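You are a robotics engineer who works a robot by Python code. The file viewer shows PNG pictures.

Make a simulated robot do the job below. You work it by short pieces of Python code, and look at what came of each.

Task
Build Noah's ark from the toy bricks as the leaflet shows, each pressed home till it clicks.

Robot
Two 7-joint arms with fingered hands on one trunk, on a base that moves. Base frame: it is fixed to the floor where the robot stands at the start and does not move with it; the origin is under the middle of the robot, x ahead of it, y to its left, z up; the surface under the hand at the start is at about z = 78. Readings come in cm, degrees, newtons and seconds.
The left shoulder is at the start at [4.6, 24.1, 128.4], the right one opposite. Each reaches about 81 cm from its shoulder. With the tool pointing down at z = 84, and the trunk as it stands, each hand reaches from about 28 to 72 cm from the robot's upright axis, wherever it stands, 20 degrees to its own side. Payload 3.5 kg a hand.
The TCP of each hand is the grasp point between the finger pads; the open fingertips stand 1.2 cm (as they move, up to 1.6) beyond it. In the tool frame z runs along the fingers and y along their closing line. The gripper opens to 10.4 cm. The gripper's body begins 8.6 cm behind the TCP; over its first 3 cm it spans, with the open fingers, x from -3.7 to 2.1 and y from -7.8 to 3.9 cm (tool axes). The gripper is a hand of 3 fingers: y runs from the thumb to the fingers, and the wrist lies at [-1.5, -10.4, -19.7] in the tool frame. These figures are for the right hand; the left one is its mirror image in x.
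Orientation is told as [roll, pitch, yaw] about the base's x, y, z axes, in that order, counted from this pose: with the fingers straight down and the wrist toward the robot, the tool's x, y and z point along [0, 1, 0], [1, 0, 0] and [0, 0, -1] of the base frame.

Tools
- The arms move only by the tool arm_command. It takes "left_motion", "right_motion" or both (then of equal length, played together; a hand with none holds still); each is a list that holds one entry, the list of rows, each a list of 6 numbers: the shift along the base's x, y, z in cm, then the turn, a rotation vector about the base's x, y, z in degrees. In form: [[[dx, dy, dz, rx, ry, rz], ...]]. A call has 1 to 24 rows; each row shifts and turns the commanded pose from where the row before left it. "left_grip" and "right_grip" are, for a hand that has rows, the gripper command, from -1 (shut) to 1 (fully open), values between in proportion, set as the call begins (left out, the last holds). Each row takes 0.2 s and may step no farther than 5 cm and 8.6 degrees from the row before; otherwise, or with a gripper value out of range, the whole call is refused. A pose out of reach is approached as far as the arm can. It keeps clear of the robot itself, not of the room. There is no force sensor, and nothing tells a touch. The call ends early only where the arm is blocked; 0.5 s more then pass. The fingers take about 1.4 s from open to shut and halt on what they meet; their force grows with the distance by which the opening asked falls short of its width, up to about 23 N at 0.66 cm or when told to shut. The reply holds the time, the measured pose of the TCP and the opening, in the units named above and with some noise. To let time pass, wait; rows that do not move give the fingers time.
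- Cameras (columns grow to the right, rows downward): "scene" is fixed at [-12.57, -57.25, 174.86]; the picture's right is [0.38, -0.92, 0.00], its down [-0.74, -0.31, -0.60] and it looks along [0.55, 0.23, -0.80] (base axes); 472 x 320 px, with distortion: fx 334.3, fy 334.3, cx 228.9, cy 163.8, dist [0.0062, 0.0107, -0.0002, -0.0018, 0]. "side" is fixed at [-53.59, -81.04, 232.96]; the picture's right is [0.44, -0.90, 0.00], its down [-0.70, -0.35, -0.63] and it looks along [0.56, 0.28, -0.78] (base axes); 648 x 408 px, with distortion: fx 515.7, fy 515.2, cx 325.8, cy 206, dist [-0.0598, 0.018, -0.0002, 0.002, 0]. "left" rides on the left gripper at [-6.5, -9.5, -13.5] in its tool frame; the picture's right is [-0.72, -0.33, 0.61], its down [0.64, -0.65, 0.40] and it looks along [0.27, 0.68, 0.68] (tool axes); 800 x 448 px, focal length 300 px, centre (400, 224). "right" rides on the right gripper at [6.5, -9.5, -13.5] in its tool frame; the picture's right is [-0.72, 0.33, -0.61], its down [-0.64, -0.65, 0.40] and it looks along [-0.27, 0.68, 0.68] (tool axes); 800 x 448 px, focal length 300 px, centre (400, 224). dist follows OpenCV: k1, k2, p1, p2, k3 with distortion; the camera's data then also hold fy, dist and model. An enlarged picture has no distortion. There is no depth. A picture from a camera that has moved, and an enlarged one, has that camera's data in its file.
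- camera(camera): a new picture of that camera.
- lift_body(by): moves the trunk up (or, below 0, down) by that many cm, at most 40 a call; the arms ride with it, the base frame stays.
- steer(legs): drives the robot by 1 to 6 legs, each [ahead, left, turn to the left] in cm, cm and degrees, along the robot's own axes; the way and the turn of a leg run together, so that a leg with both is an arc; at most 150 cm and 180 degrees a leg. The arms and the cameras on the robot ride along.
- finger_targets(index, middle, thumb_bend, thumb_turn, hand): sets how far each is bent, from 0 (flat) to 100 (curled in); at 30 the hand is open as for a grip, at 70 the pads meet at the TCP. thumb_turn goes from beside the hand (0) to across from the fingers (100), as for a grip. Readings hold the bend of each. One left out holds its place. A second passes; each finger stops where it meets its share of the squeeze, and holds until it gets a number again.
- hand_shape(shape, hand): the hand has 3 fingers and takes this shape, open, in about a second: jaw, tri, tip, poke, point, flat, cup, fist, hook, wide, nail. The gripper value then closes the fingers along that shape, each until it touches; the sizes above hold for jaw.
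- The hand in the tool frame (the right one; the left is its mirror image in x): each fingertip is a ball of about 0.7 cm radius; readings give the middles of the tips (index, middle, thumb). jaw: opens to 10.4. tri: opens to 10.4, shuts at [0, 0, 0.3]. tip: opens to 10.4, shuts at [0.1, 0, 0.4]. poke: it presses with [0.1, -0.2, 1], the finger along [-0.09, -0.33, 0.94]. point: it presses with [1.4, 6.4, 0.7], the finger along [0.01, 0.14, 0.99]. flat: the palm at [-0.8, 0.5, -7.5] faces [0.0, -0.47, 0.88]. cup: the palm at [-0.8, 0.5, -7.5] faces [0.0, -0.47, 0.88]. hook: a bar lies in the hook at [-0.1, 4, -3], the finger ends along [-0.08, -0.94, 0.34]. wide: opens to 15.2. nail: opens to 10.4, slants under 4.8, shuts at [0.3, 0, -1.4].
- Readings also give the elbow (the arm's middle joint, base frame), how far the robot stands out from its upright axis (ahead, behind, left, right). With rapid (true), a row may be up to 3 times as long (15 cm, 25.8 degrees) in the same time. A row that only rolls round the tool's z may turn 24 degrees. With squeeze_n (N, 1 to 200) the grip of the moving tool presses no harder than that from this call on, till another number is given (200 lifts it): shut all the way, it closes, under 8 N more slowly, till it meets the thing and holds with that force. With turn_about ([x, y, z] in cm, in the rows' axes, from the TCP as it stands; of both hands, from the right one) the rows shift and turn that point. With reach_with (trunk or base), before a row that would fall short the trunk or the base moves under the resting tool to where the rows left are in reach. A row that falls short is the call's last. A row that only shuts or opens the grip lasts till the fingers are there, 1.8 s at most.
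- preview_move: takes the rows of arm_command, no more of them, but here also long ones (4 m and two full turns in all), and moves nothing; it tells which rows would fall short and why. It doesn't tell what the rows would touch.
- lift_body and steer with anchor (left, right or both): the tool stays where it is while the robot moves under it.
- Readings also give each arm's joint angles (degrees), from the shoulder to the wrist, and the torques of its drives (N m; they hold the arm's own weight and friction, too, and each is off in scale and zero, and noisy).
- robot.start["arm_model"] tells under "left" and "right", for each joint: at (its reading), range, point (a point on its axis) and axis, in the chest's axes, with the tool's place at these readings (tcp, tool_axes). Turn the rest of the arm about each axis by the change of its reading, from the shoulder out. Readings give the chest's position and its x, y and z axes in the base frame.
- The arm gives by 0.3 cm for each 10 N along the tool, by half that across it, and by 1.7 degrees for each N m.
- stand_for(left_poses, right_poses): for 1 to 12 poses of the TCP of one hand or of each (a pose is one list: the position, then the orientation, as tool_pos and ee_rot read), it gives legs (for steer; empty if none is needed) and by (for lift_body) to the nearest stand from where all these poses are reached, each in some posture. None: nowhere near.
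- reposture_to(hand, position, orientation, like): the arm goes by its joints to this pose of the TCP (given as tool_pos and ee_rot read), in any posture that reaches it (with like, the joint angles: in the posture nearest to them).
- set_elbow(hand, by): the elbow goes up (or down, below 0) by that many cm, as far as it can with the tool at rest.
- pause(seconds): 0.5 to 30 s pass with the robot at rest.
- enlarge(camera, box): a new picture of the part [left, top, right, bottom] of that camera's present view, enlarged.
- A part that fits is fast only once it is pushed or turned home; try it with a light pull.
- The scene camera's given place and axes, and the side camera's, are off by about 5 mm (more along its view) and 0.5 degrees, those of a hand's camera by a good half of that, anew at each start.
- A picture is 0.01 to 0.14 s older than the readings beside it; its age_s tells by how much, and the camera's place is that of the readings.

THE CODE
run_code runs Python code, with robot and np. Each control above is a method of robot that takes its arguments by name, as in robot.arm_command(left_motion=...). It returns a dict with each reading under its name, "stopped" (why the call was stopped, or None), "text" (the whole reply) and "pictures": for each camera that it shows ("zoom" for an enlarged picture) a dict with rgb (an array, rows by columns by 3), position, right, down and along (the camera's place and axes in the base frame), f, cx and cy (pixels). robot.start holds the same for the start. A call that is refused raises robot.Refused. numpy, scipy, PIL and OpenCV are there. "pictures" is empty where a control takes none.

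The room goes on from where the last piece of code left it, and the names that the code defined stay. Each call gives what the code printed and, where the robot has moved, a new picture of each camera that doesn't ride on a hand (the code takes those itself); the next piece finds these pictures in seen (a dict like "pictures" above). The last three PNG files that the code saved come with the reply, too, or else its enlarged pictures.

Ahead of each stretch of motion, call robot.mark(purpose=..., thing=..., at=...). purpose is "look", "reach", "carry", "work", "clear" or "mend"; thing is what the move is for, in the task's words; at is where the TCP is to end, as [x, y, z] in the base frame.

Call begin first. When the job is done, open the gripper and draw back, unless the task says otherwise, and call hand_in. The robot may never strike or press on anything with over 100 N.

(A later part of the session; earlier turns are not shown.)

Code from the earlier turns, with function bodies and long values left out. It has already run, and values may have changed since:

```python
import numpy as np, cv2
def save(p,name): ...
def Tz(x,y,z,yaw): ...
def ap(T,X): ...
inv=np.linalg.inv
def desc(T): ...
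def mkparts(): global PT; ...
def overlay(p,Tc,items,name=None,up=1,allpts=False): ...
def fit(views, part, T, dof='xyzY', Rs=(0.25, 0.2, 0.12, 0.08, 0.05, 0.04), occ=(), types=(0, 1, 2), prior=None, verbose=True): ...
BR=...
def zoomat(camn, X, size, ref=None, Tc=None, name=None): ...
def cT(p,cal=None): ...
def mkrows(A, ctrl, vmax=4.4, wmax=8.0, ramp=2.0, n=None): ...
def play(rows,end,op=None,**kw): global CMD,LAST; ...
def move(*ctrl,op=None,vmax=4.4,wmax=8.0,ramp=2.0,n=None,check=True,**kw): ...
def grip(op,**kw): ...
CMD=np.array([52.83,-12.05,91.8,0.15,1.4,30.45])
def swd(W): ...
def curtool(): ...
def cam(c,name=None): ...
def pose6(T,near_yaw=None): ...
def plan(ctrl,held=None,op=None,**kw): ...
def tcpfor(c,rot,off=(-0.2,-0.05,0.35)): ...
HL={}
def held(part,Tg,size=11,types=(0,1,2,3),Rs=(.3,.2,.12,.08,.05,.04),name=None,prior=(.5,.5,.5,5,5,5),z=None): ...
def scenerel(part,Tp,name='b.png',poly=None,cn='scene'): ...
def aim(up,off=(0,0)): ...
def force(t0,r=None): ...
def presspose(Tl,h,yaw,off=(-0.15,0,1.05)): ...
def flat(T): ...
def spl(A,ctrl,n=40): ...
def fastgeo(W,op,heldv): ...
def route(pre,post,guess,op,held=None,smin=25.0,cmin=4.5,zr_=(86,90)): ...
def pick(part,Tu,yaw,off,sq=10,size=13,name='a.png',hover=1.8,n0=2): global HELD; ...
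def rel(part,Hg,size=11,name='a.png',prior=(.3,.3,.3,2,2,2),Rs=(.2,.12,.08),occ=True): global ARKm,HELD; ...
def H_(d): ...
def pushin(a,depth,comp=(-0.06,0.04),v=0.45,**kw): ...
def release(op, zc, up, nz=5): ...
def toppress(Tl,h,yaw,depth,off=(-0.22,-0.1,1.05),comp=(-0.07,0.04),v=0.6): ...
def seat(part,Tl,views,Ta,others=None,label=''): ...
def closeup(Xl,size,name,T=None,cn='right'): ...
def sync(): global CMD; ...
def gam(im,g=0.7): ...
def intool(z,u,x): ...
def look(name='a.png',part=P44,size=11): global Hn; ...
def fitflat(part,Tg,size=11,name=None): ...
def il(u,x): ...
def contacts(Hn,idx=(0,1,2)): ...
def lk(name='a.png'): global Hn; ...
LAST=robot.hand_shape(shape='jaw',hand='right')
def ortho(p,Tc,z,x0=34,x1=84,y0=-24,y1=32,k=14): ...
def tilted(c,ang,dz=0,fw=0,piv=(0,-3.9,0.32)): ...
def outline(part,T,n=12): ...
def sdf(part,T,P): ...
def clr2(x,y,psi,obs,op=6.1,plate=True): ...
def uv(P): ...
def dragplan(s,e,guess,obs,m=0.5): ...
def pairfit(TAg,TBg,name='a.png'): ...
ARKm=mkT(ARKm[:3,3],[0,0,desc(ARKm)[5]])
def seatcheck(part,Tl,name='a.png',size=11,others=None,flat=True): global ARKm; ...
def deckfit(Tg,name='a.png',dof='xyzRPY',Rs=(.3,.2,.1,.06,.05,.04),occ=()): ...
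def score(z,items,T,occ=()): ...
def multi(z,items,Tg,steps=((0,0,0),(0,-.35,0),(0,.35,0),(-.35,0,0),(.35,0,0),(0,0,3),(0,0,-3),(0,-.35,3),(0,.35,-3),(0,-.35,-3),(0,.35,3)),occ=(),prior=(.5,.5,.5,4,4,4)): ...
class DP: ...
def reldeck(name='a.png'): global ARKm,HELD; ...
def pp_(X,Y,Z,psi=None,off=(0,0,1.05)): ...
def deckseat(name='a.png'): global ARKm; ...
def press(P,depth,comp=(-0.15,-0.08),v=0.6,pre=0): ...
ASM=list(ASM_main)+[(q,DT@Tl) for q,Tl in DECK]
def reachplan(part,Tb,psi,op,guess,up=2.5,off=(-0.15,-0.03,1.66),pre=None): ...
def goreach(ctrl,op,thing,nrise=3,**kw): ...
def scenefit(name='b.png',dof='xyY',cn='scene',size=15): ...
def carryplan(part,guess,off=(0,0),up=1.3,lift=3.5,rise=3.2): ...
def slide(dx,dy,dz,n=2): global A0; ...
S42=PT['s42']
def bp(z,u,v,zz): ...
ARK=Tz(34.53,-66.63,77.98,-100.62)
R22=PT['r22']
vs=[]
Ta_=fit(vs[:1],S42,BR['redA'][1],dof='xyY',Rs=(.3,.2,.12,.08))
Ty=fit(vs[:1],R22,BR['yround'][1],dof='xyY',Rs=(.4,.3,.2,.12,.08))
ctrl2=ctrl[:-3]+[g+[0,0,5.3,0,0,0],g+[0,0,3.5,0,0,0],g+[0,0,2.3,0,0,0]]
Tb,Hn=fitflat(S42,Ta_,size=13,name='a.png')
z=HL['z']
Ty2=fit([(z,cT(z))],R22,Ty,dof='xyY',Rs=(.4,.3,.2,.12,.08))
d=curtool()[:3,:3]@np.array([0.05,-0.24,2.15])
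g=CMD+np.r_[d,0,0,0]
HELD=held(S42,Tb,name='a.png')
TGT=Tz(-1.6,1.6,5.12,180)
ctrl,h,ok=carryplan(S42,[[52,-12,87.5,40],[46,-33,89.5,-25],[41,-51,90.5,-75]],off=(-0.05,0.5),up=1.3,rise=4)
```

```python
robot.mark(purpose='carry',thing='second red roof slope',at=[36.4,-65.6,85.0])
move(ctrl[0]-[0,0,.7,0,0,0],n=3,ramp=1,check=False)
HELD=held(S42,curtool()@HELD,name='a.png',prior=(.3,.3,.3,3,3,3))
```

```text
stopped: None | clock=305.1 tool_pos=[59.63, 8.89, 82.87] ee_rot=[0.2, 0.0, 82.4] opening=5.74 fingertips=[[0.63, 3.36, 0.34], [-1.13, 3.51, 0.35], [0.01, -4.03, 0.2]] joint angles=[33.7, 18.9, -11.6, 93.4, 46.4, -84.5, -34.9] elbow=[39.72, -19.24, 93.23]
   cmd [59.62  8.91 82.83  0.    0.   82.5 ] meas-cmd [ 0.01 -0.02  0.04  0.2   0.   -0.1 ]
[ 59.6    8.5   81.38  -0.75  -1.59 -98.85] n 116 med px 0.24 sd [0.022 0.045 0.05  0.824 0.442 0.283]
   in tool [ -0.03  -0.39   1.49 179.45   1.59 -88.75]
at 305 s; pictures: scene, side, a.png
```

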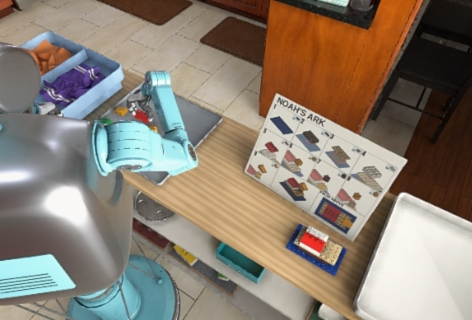

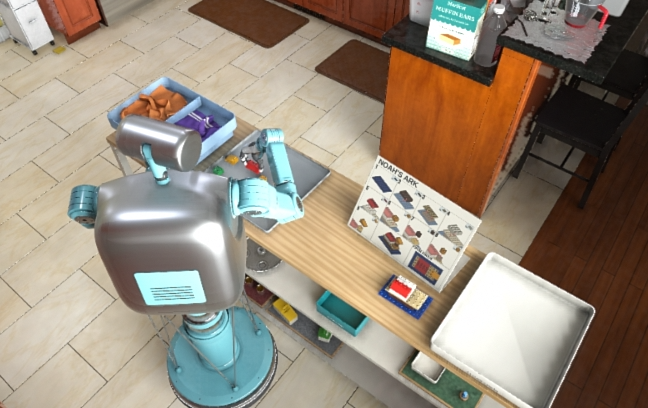

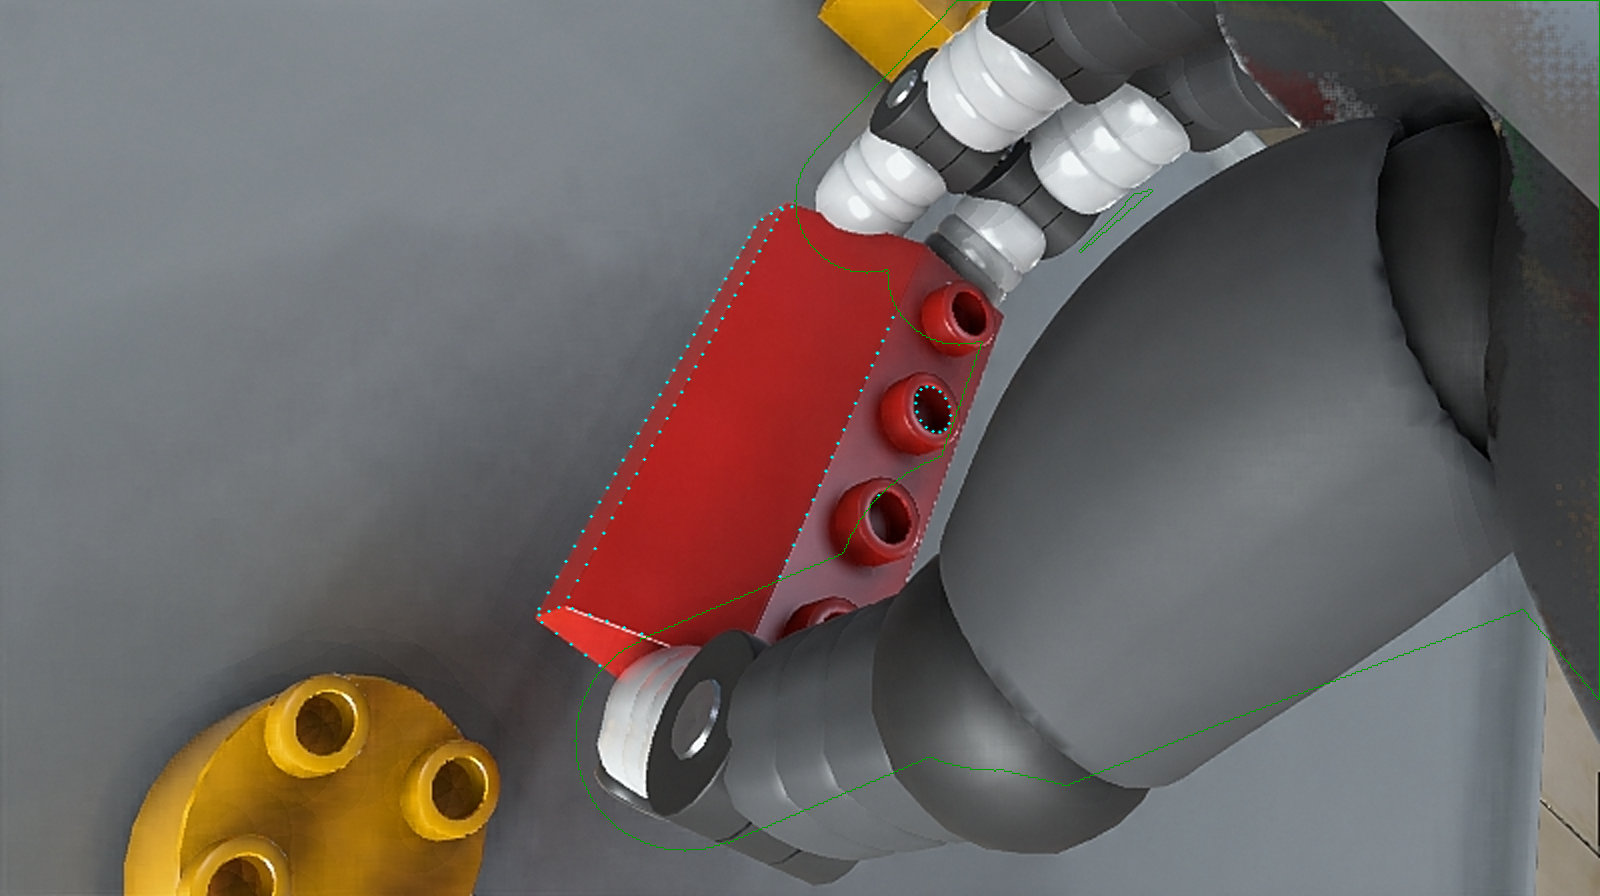

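```python
h=pose6(ARK@Tz(-0.03,0.5,1.3,0)@TGT@inv(HELD))
c2=[CMD+[-0.3,-1.5,2.0,0,0,-3]]+ctrl[2:-3]+[h+[0,0,4.5,0,0,0],h+[0,0,2.4,0,0,0],h]
s_,c_,ok,W=plan(c2,held=(S42,HELD),wmax=8.4,ramp=2.0)
if ok and c_>4 and len(W)<=25:
    move(*c2,wmax=8.4,ramp=2.0)
    t0=LAST['right_joint torques']
    Rl=rel(S42,HELD,name='a.png')
```

```text
rows 25 swd min/max 25.0 44.0 at [ 50.8 -31.2  89.1   0.    0.    2.3] leaflet 4.5 at [ 49.7 -34.3  89.4  -0.   -0.   -5.9]
every row is in reach
at 305 s; pictures: scene, side
```

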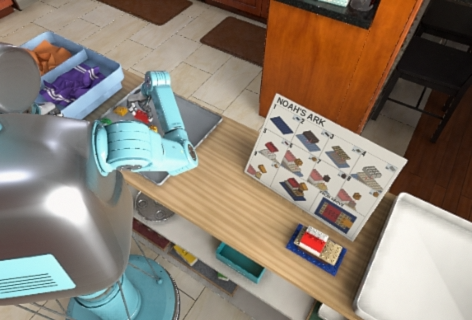

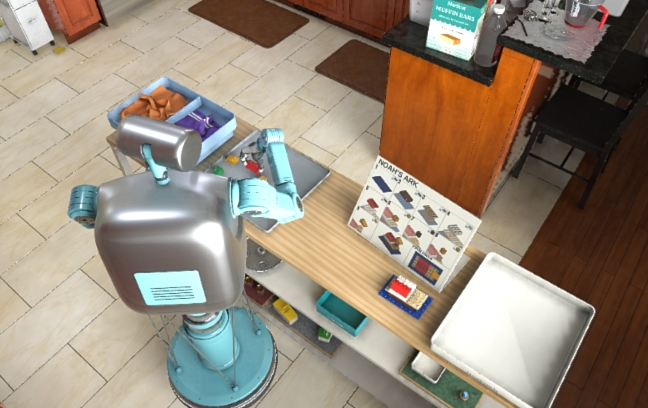

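```python
rows,W=mkrows(CMD,c2,4.4,8.55,1.6);print(len(rows),np.abs(np.array(rows)[:,3:]).max(),np.round(np.array(rows)[[0,1,-3,-2,-1]],2))
if len(rows)<=24:
    move(*c2,wmax=8.55,ramp=1.6)
    t0=LAST['right_joint torques']
    Rl=rel(S42,HELD,name='a.png')
```

```text
24 8.409394026219566 [[-0.22 -1.1   0.74  0.    0.   -2.15]
 [-0.73 -3.61  1.06  0.    0.   -7.02]
 [-1.11 -2.98 -0.48 -0.23  0.08 -8.41]
 [-0.75 -2.03 -2.35 -0.15  0.08 -5.72]
 [-0.01 -0.03 -1.35 -0.    0.   -0.09]]
stopped: None | clock=310.3 tool_pos=[36.68, -65.94, 85.86] ee_rot=[-0.6, -1.5, -99.5] opening=5.86 fingertips=[[0.63, 3.36, 0.34], [-1.13, 3.51, 0.35], [-0.05, -3.8, 0.25]] joint angles=[-18.1, 21.8, 88.4, 101.5, -1.1, -95.1, 47.6] elbow=[18.94, -36.74, 94.02]
   cmd [ 36.88 -65.76  85.9   -0.59  -1.57 -99.35] meas-cmd [-0.2  -0.18 -0.04 -0.01  0.07 -0.15]
[ 36.7  -65.63  84.35   0.5    0.81  79.43] n 112 med px 0.17 sd [0.028 0.045 0.056 0.831 0.51  0.286]
   ark [  34.57  -66.58   78.03    0.     -0.02 -100.62] n 1469 med 0.25 sd [0.004 0.006 0.013 0.054 0.078 0.028]
   held [ -0.02  -0.35   1.5  179.93   0.7  -88.94] 
   REL [  -1.33    1.92    6.32    0.51    0.8  -179.95] target [ -1.6    1.6    5.12   0.     0.   180.  ]
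at 310 s; pictures: scene, side, a.png
```

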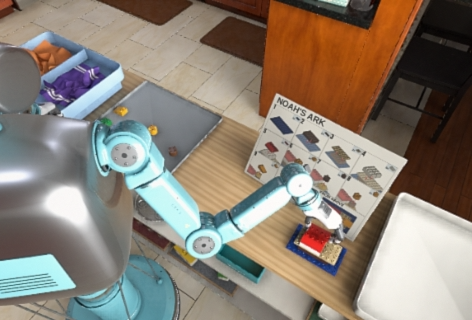

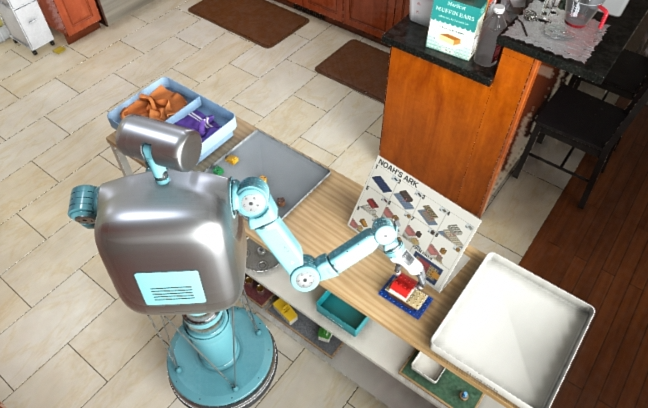

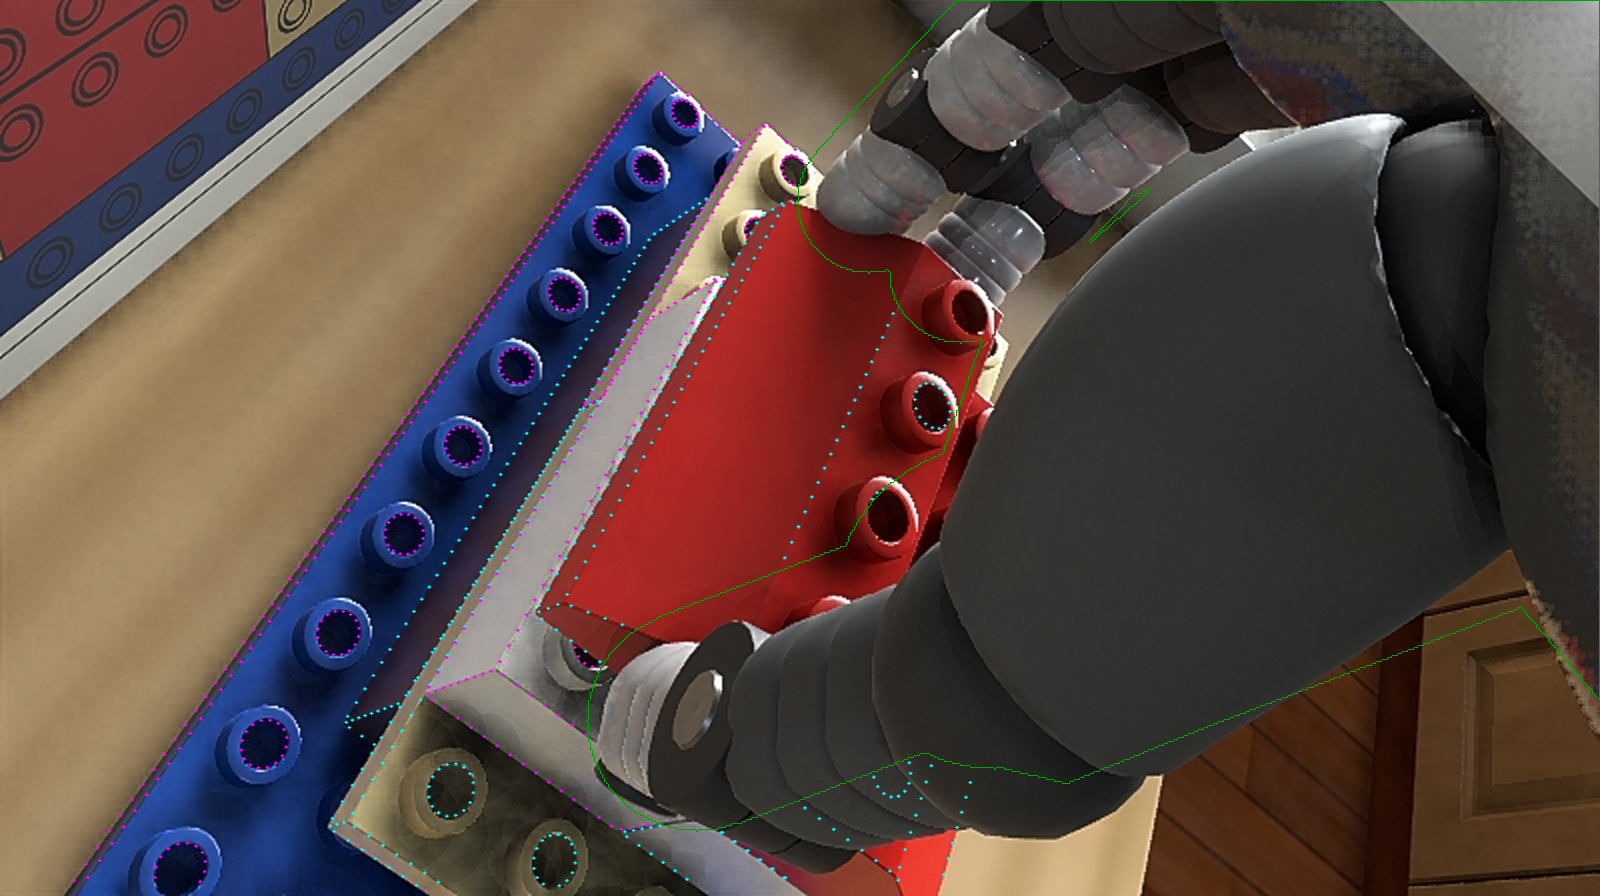

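```python
a=aim(0.6,(0.03,0.08));print(a-CMD)
move(a,n=3,ramp=1,check=False)
Rl=rel(S42,HELD,name='a.png');print(force(t0))
```

```text
[-0.21125955  0.26516621 -0.60020199  0.52090947  0.78649471 -0.05545503]
stopped: None | clock=311.1 tool_pos=[36.53, -65.48, 85.28] ee_rot=[-0.2, -0.8, -99.4] opening=5.86 fingertips=[[0.63, 3.36, 0.34], [-1.13, 3.51, 0.35], [-0.05, -3.8, 0.25]] joint angles=[-17.7, 21.2, 88.6, 101.6, -0.6, -94.7, 47.5] elbow=[18.94, -35.97, 93.72]
   cmd [ 36.67 -65.5   85.3   -0.06  -0.79 -99.41] meas-cmd [-0.14  0.02 -0.02 -0.14 -0.01  0.01]
[ 36.56 -65.15  83.78   0.12   0.08  79.47] n 116 med px 0.21 sd [0.029 0.045 0.059 0.731 0.491 0.242]
   ark [  34.5   -66.41   77.97    0.14   -0.05 -100.58] n 1486 med 0.27 sd [0.004 0.005 0.012 0.056 0.084 0.029]
   held [ -0.02  -0.35   1.5  179.93   0.72 -88.87] 
   REL [  -1.61    1.81    5.8     0.25    0.04 -179.95] target [ -1.6    1.6    5.12   0.     0.   180.  ]
(array([ 0.3,  0.9, -0.4]), -0.7)
at 311 s; pictures: scene, side, a.png
```

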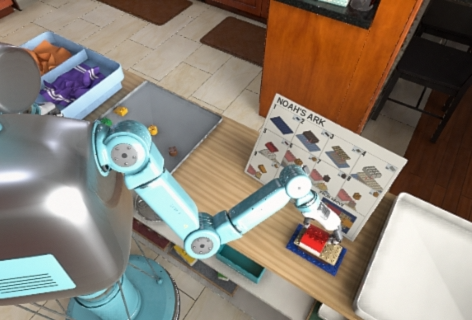

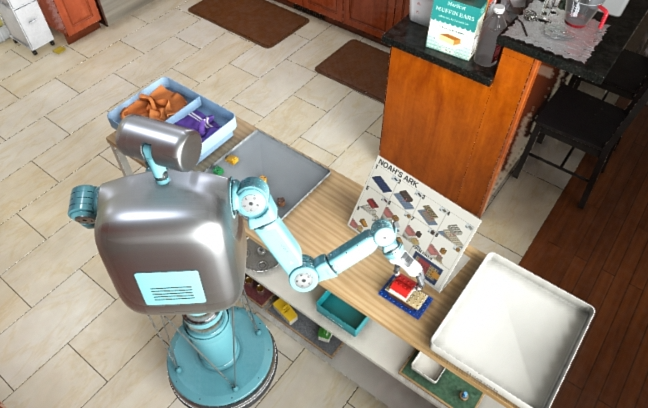

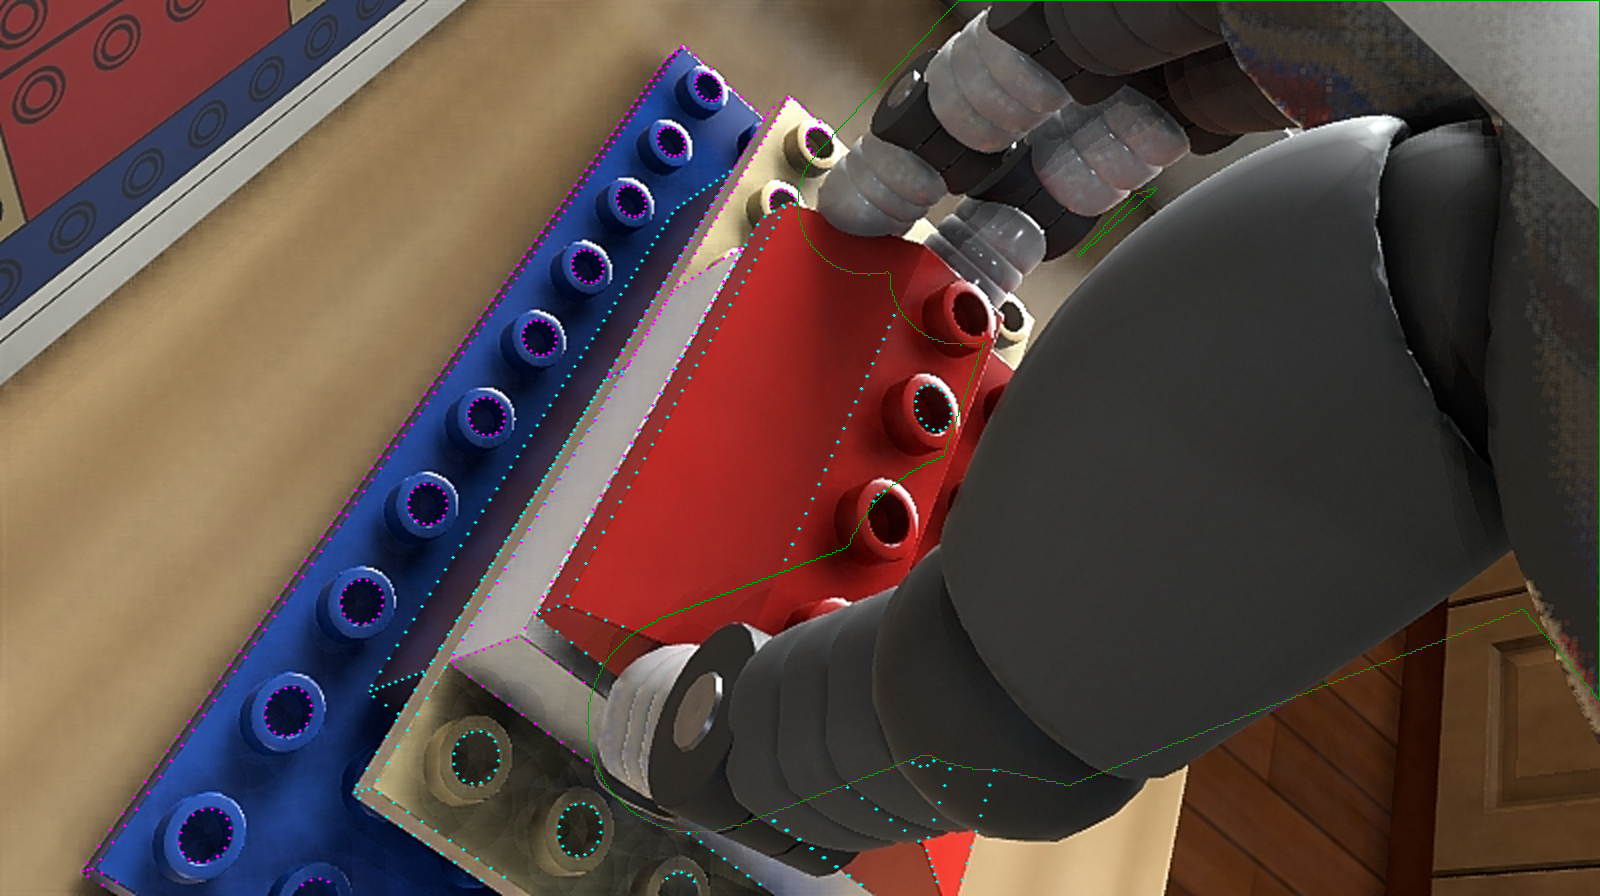

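```python
t0=LAST['right_joint torques']
A0=aim(0.45,(-0.05,-0.01));print(A0-CMD)
r1,W=mkrows(CMD,[A0+[0,0,0.1,0,0,0]],n=2,ramp=.5);r2,W2=mkrows(W[-1],[A0+[0.0,0.03,-0.6,0,0,0]],vmax=0.4,ramp=1)
play(r1+[[0.]*6]+r2,W2[-1]);print(force(t0))
Rl=rel(S42,HELD,name='a.png')
```

```text
[-0.21873727  0.07652584 -0.23179712  0.2544552   0.03199091 -0.05420151]
stopped: None | clock=312.6 tool_pos=[36.43, -65.43, 84.82] ee_rot=[0.4, -0.8, -99.5] opening=5.74 fingertips=[[0.63, 3.36, 0.34], [-1.13, 3.51, 0.35], [-0.12, -3.98, 0.3]] joint angles=[-17.4, 20.3, 88.7, 101.7, -0.6, -93.8, 47.7] elbow=[18.93, -36.03, 93.71]
   cmd [ 36.45 -65.39  84.47   0.19  -0.75 -99.46] meas-cmd [-0.02 -0.04  0.35  0.21 -0.05 -0.04]
(array([ 0.7, -0.5, -8.1]), -7.6)
[ 36.41 -65.08  83.45   0.56  -0.77  79.6 ] n 110 med px 0.18 sd [0.027 0.044 0.055 0.774 0.449 0.255]
   ark [ 34.51 -66.46  77.9    0.03  -0.11 -99.99] n 1470 med 0.24 sd [0.004 0.005 0.012 0.057 0.073 0.028]
   held [  -0.08   -0.37    1.36 -179.02    1.57  -89.09] 
   REL [ -1.68   1.63   5.56   0.6   -0.88 179.59] target [ -1.6    1.6    5.12   0.     0.   180.  ]
at 313 s; pictures: scene, side, a.png
```

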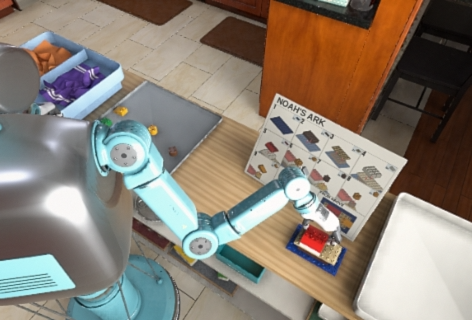

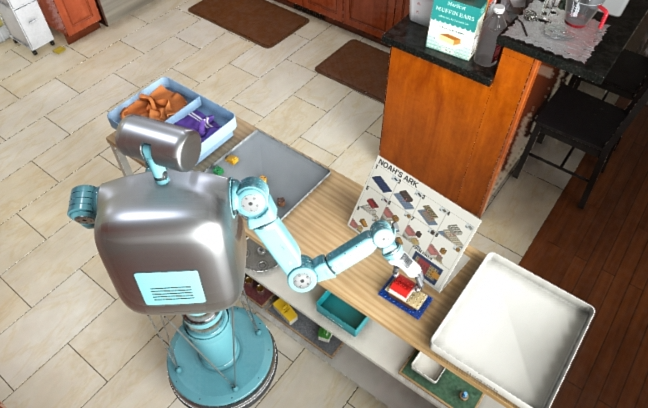

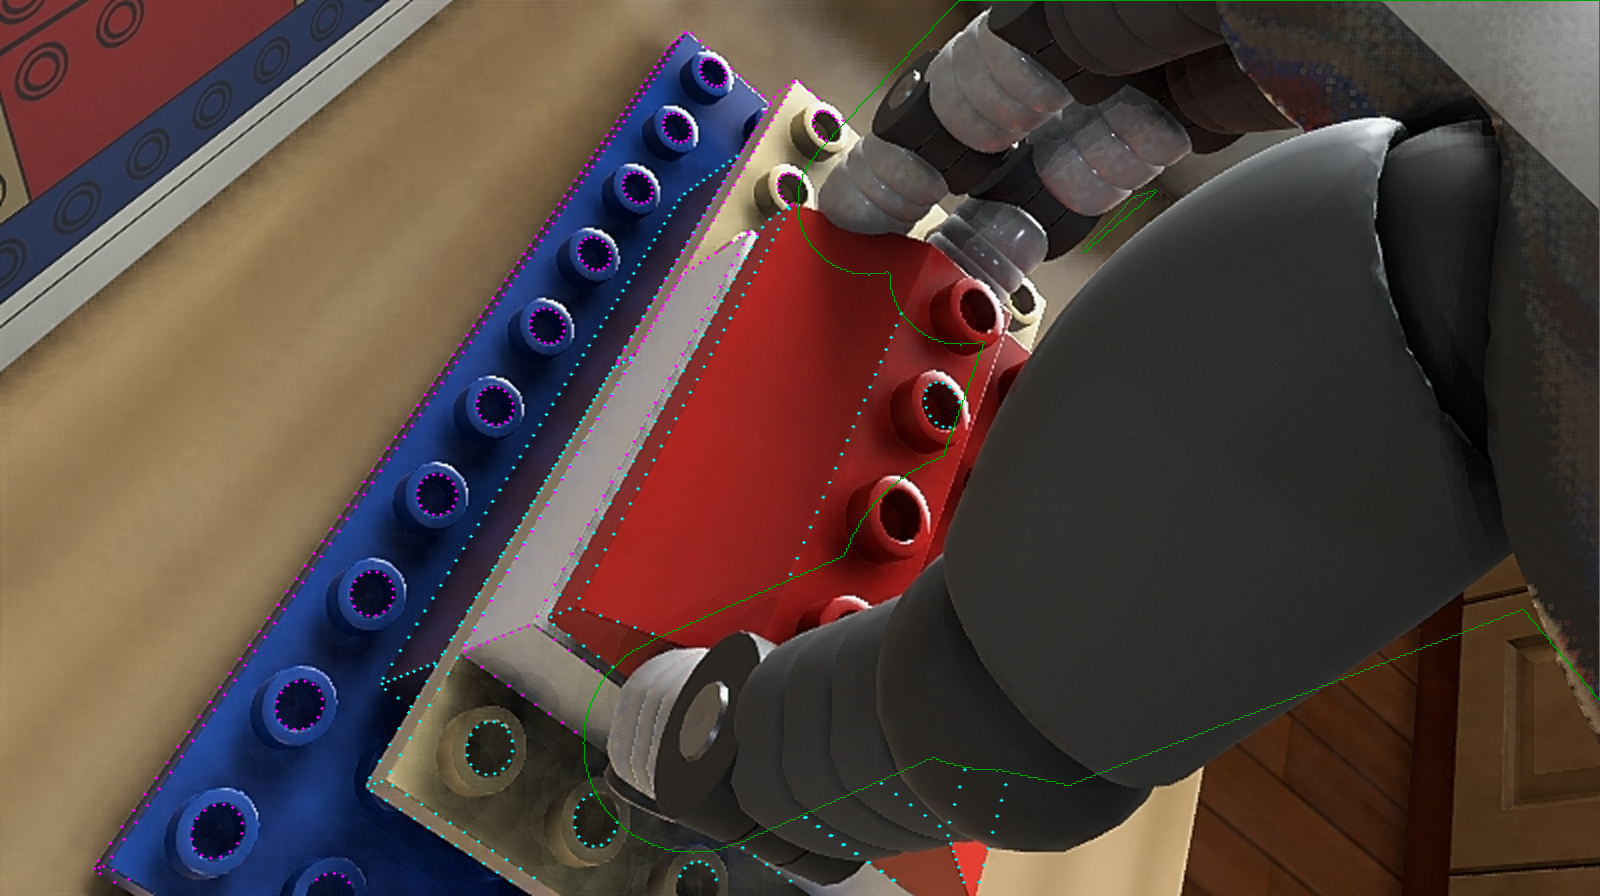

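```python
closeup([-1.6,0,7],7,'a.png',cn='scene')
z=HL['z']
T=fit([(z,cT(z))],S42,ARKm@Tz(0,0,.35,0)@TGT,dof='zRP',occ=[(q,ARKm@Tl) for q,Tl in ASM],Rs=(.1,.06,.05,.04),types=(0,1),prior=(1,1,1,5,5,5));print(desc(inv(ARKm)@T))
closeup([-4.6,2.6,5.3],3,'b.png')
```

```text
[ 36.37 -65.15  83.36   0.44   0.18  80.01] n 75 med px 0.33 sd [0.037 0.44  0.647]
[  -1.6     1.6     5.47    0.47    0.08 -180.  ]
at 313 s; pictures: a.png, b.png
```

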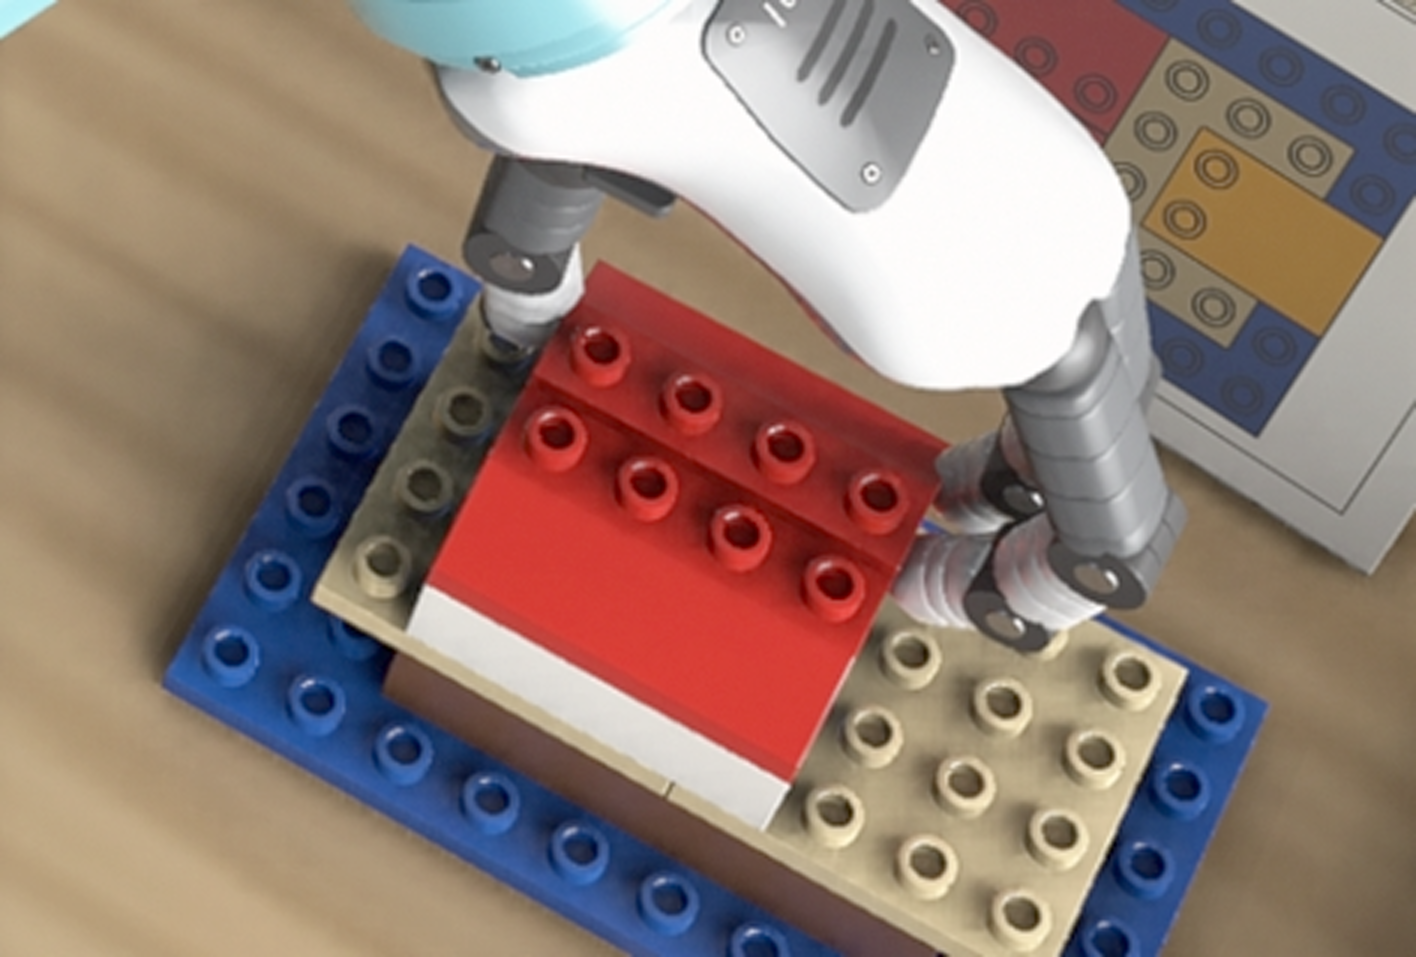

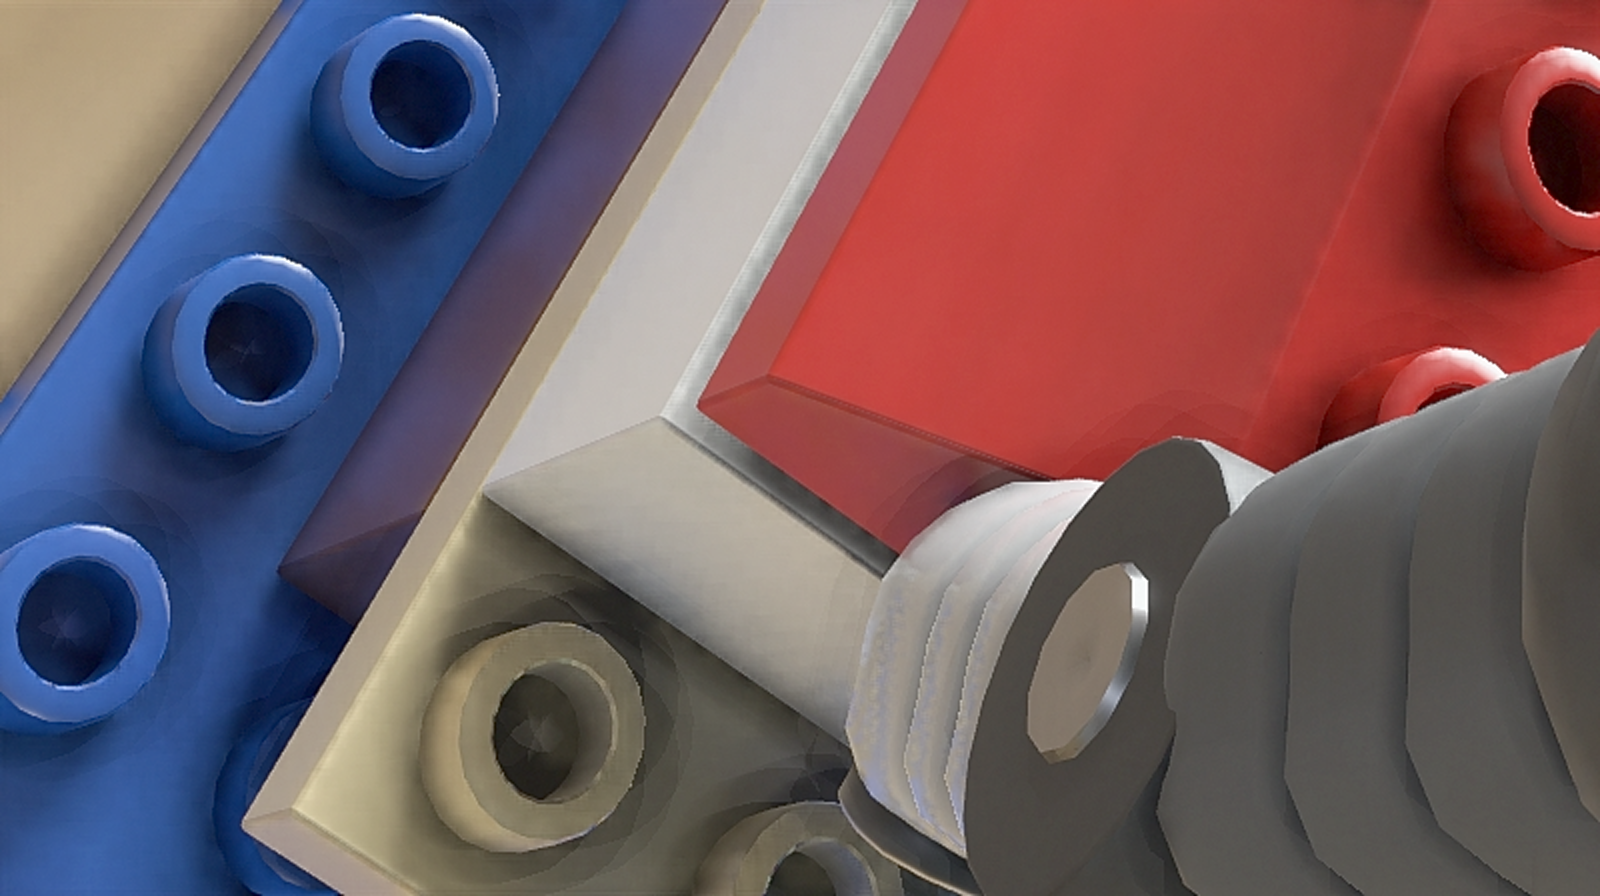

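```python
ARK=Tz(34.5,-66.5,77.98,-100.05)
P=pp_(-1.62,0.88,7.01,psi=-10.0,off=(-0.21,0,1.05));print(P)
robot.mark(purpose='work',thing='second red roof slope',at=[round(v,1) for v in P[:3]])
u=CMD.copy();u[:2]=A0[:2];u[2]=87.5;u[3:5]=0
release(7.4,84.85,[u],nz=2)
s_,c_,ok,W=plan([P+[0,0,1.15,0,0,0]],op=4)
if ok and c_>3:
    move(P+[0,0,1.15,0,0,0],op=0,squeeze_n=200,ramp=1.5)
    t0=LAST['right_joint torques']
    g=seatcheck(S42,Tz(0,0,.33,0)@TGT,'a.png');print(np.round(ap(inv(ARKm)@curtool(),LAST['right_fingertips']),2))
```

```text
[ 35.68566544 -64.85161452  86.445        0.           0.         -10.        ]
stopped: None | clock=313.2 tool_pos=[36.39, -65.43, 84.86] ee_rot=[0.3, -0.7, -99.7] opening=5.76 fingertips=[[0.63, 3.36, 0.34], [-1.15, 3.53, 0.35], [-0.02, -3.94, 0.37]] joint angles=[-17.5, 20.3, 88.8, 101.8, -0.5, -94.0, 47.6] elbow=[18.65, -36.14, 93.57]
   cmd [ 36.45 -65.42  84.85   0.19  -0.75 -99.46] meas-cmd [-0.06 -0.01  0.01  0.11  0.05 -0.24]
stopped: None | clock=315.4 tool_pos=[36.45, -65.35, 87.51] ee_rot=[0.1, -0.3, -99.5] opening=7.18 fingertips=[[0.69, 4.46, 0.44], [-1.13, 4.31, 0.27], [0.01, -4.5, 0.32]] joint angles=[-18.3, 22.7, 90.6, 103.7, 0.6, -98.6, 46.1] elbow=[19.23, -37.08, 94.19]
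   cmd [ 36.45 -65.42  87.5    0.     0.   -99.46] meas-cmd [ 0.    0.07  0.01  0.1  -0.3  -0.04]
rows 14 swd min/max 39.7 47.2 at [ 36.3 -65.3  87.5   0.    0.  -77.1] leaflet 7.6 at [ 36.1 -65.2  87.5   0.    0.  -62.2]
every row is in reach
stopped: None | clock=318.5 tool_pos=[35.7, -64.79, 87.68] ee_rot=[0.0, -0.2, -10.4] opening=0.02 fingertips=[[0.59, 0.39, 0.46], [-1.14, 0.43, 0.41], [-0.05, -0.86, 0.31]] joint angles=[-39.9, 21.6, 100.8, 83.4, 72.0, -80.8, -43.3] elbow=[11.5, -40.85, 100.8]
   cmd [ 35.69 -64.85  87.6    0.     0.   -10.  ] meas-cmd [ 0.01  0.06  0.08  0.   -0.2  -0.4 ]
   ark [ 34.4  -66.44  78.06  -0.02  -0.04 -99.93] n 1802 med 0.34 sd [0.004 0.004 0.009 0.044 0.044 0.028]
   seat  [ -1.6    1.6    5.44  -0.23   0.5  180.  ] gap min/max [-0.03   0.018]
   in tool [  -0.24    0.59    4.17 -179.78   -0.04   -0.47]
[[-2.43  1.39  9.16]
 [-0.7   1.42  9.21]
 [-1.8   0.14  9.31]]
at 319 s; pictures: scene, side, a.png
```

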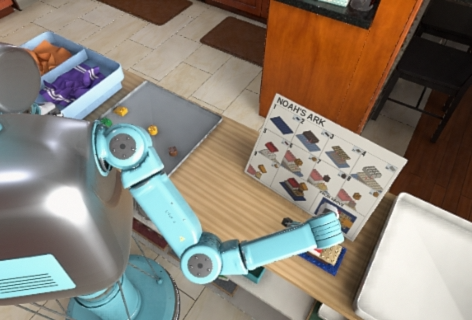

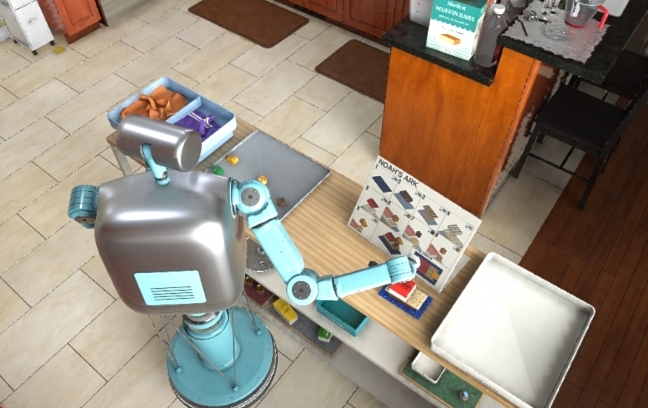

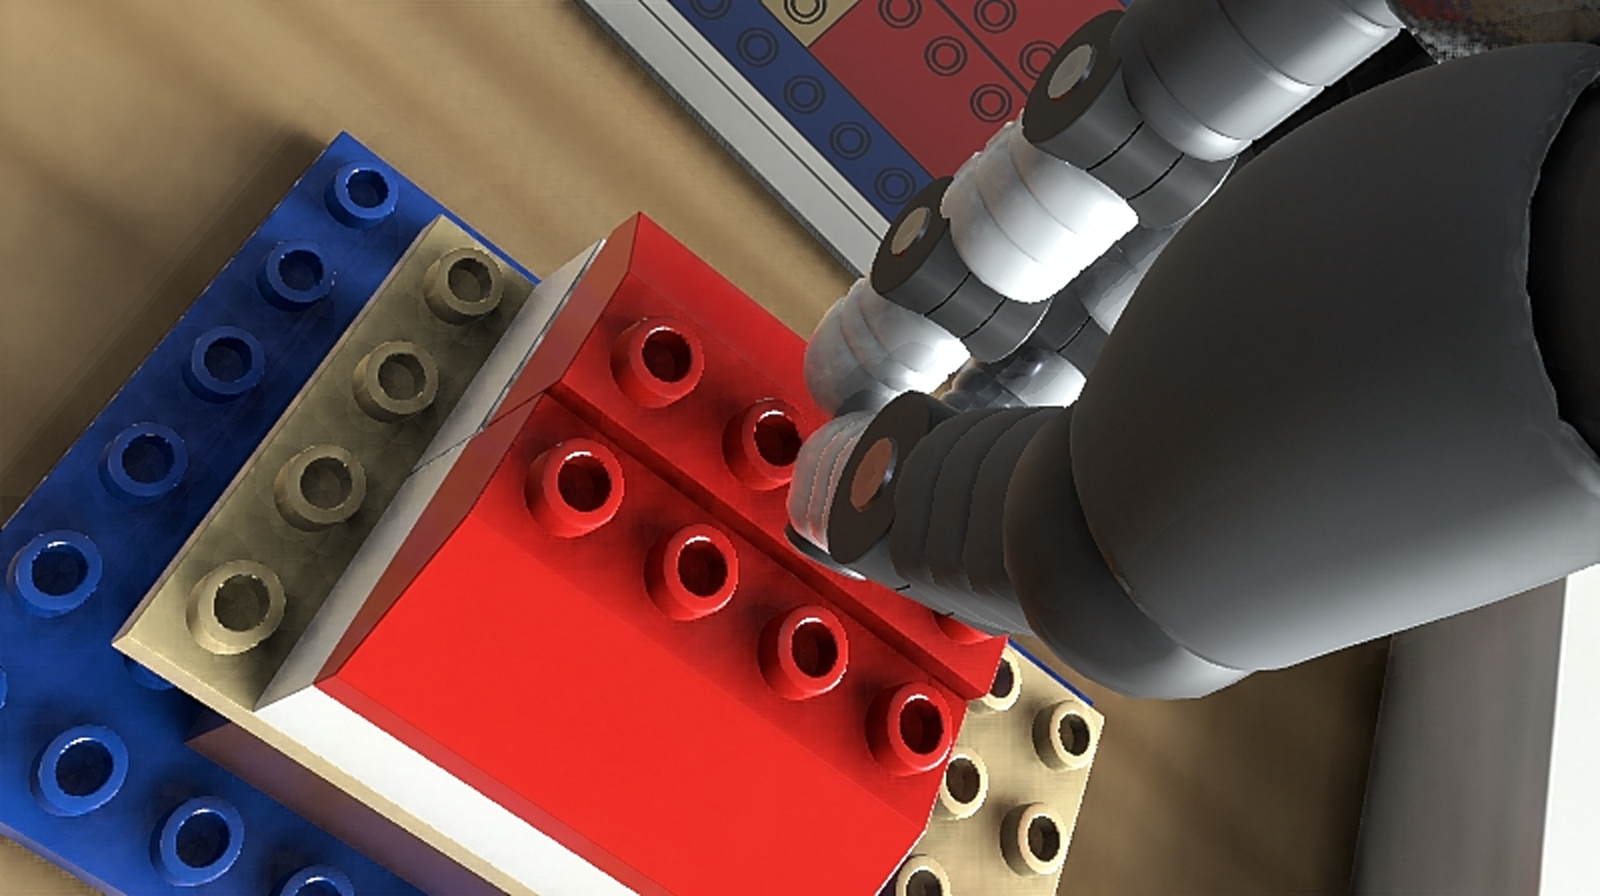

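```python
P=P+np.r_[ARK[:3,:3]@np.array([-0.04,-0.16,0]),0,0,0]
press(P,1.9,comp=(-0.05,-0.07))
g=seatcheck(S42,TGT,'a.png');print(np.round(ap(inv(ARKm)@curtool(),LAST['right_fingertips']),2))
closeup([-4.6,1.4,6],4,'b.png')
```

```text
stopped: None | clock=320.3 tool_pos=[35.61, -64.33, 86.16] ee_rot=[-0.3, -0.8, -9.5] opening=0.02 fingertips=[[0.74, 0.08, 0.48], [-1.16, -0.17, 0.17], [-0.14, -0.14, 0.03]] joint angles=[-38.7, 20.7, 99.4, 82.4, 72.0, -79.2, -45.9] elbow=[11.55, -40.33, 100.09]
   cmd [ 35.42 -64.67  84.54   0.     0.   -10.  ] meas-cmd [ 0.19  0.34  1.61 -0.3  -0.8   0.5 ]
   force (array([  0.9,  -6.4, -32.9]), -30.0)
   ark [ 34.47 -66.46  77.89   0.14  -0.04 -99.82] n 1673 med 0.34 sd [0.004 0.004 0.01  0.047 0.051 0.031]
   seat  [ -1.6    1.6    5.21  -1.91   0.59 179.99] gap min/max [0.031 0.151]
   in tool [  -0.68    0.78    3.16 -179.34    0.25    0.32]
[[-3.02  0.87  7.79]
 [-1.12  0.62  8.1 ]
 [-2.14  0.65  8.24]]
at 320 s; pictures: scene, side, a.png, b.png
```

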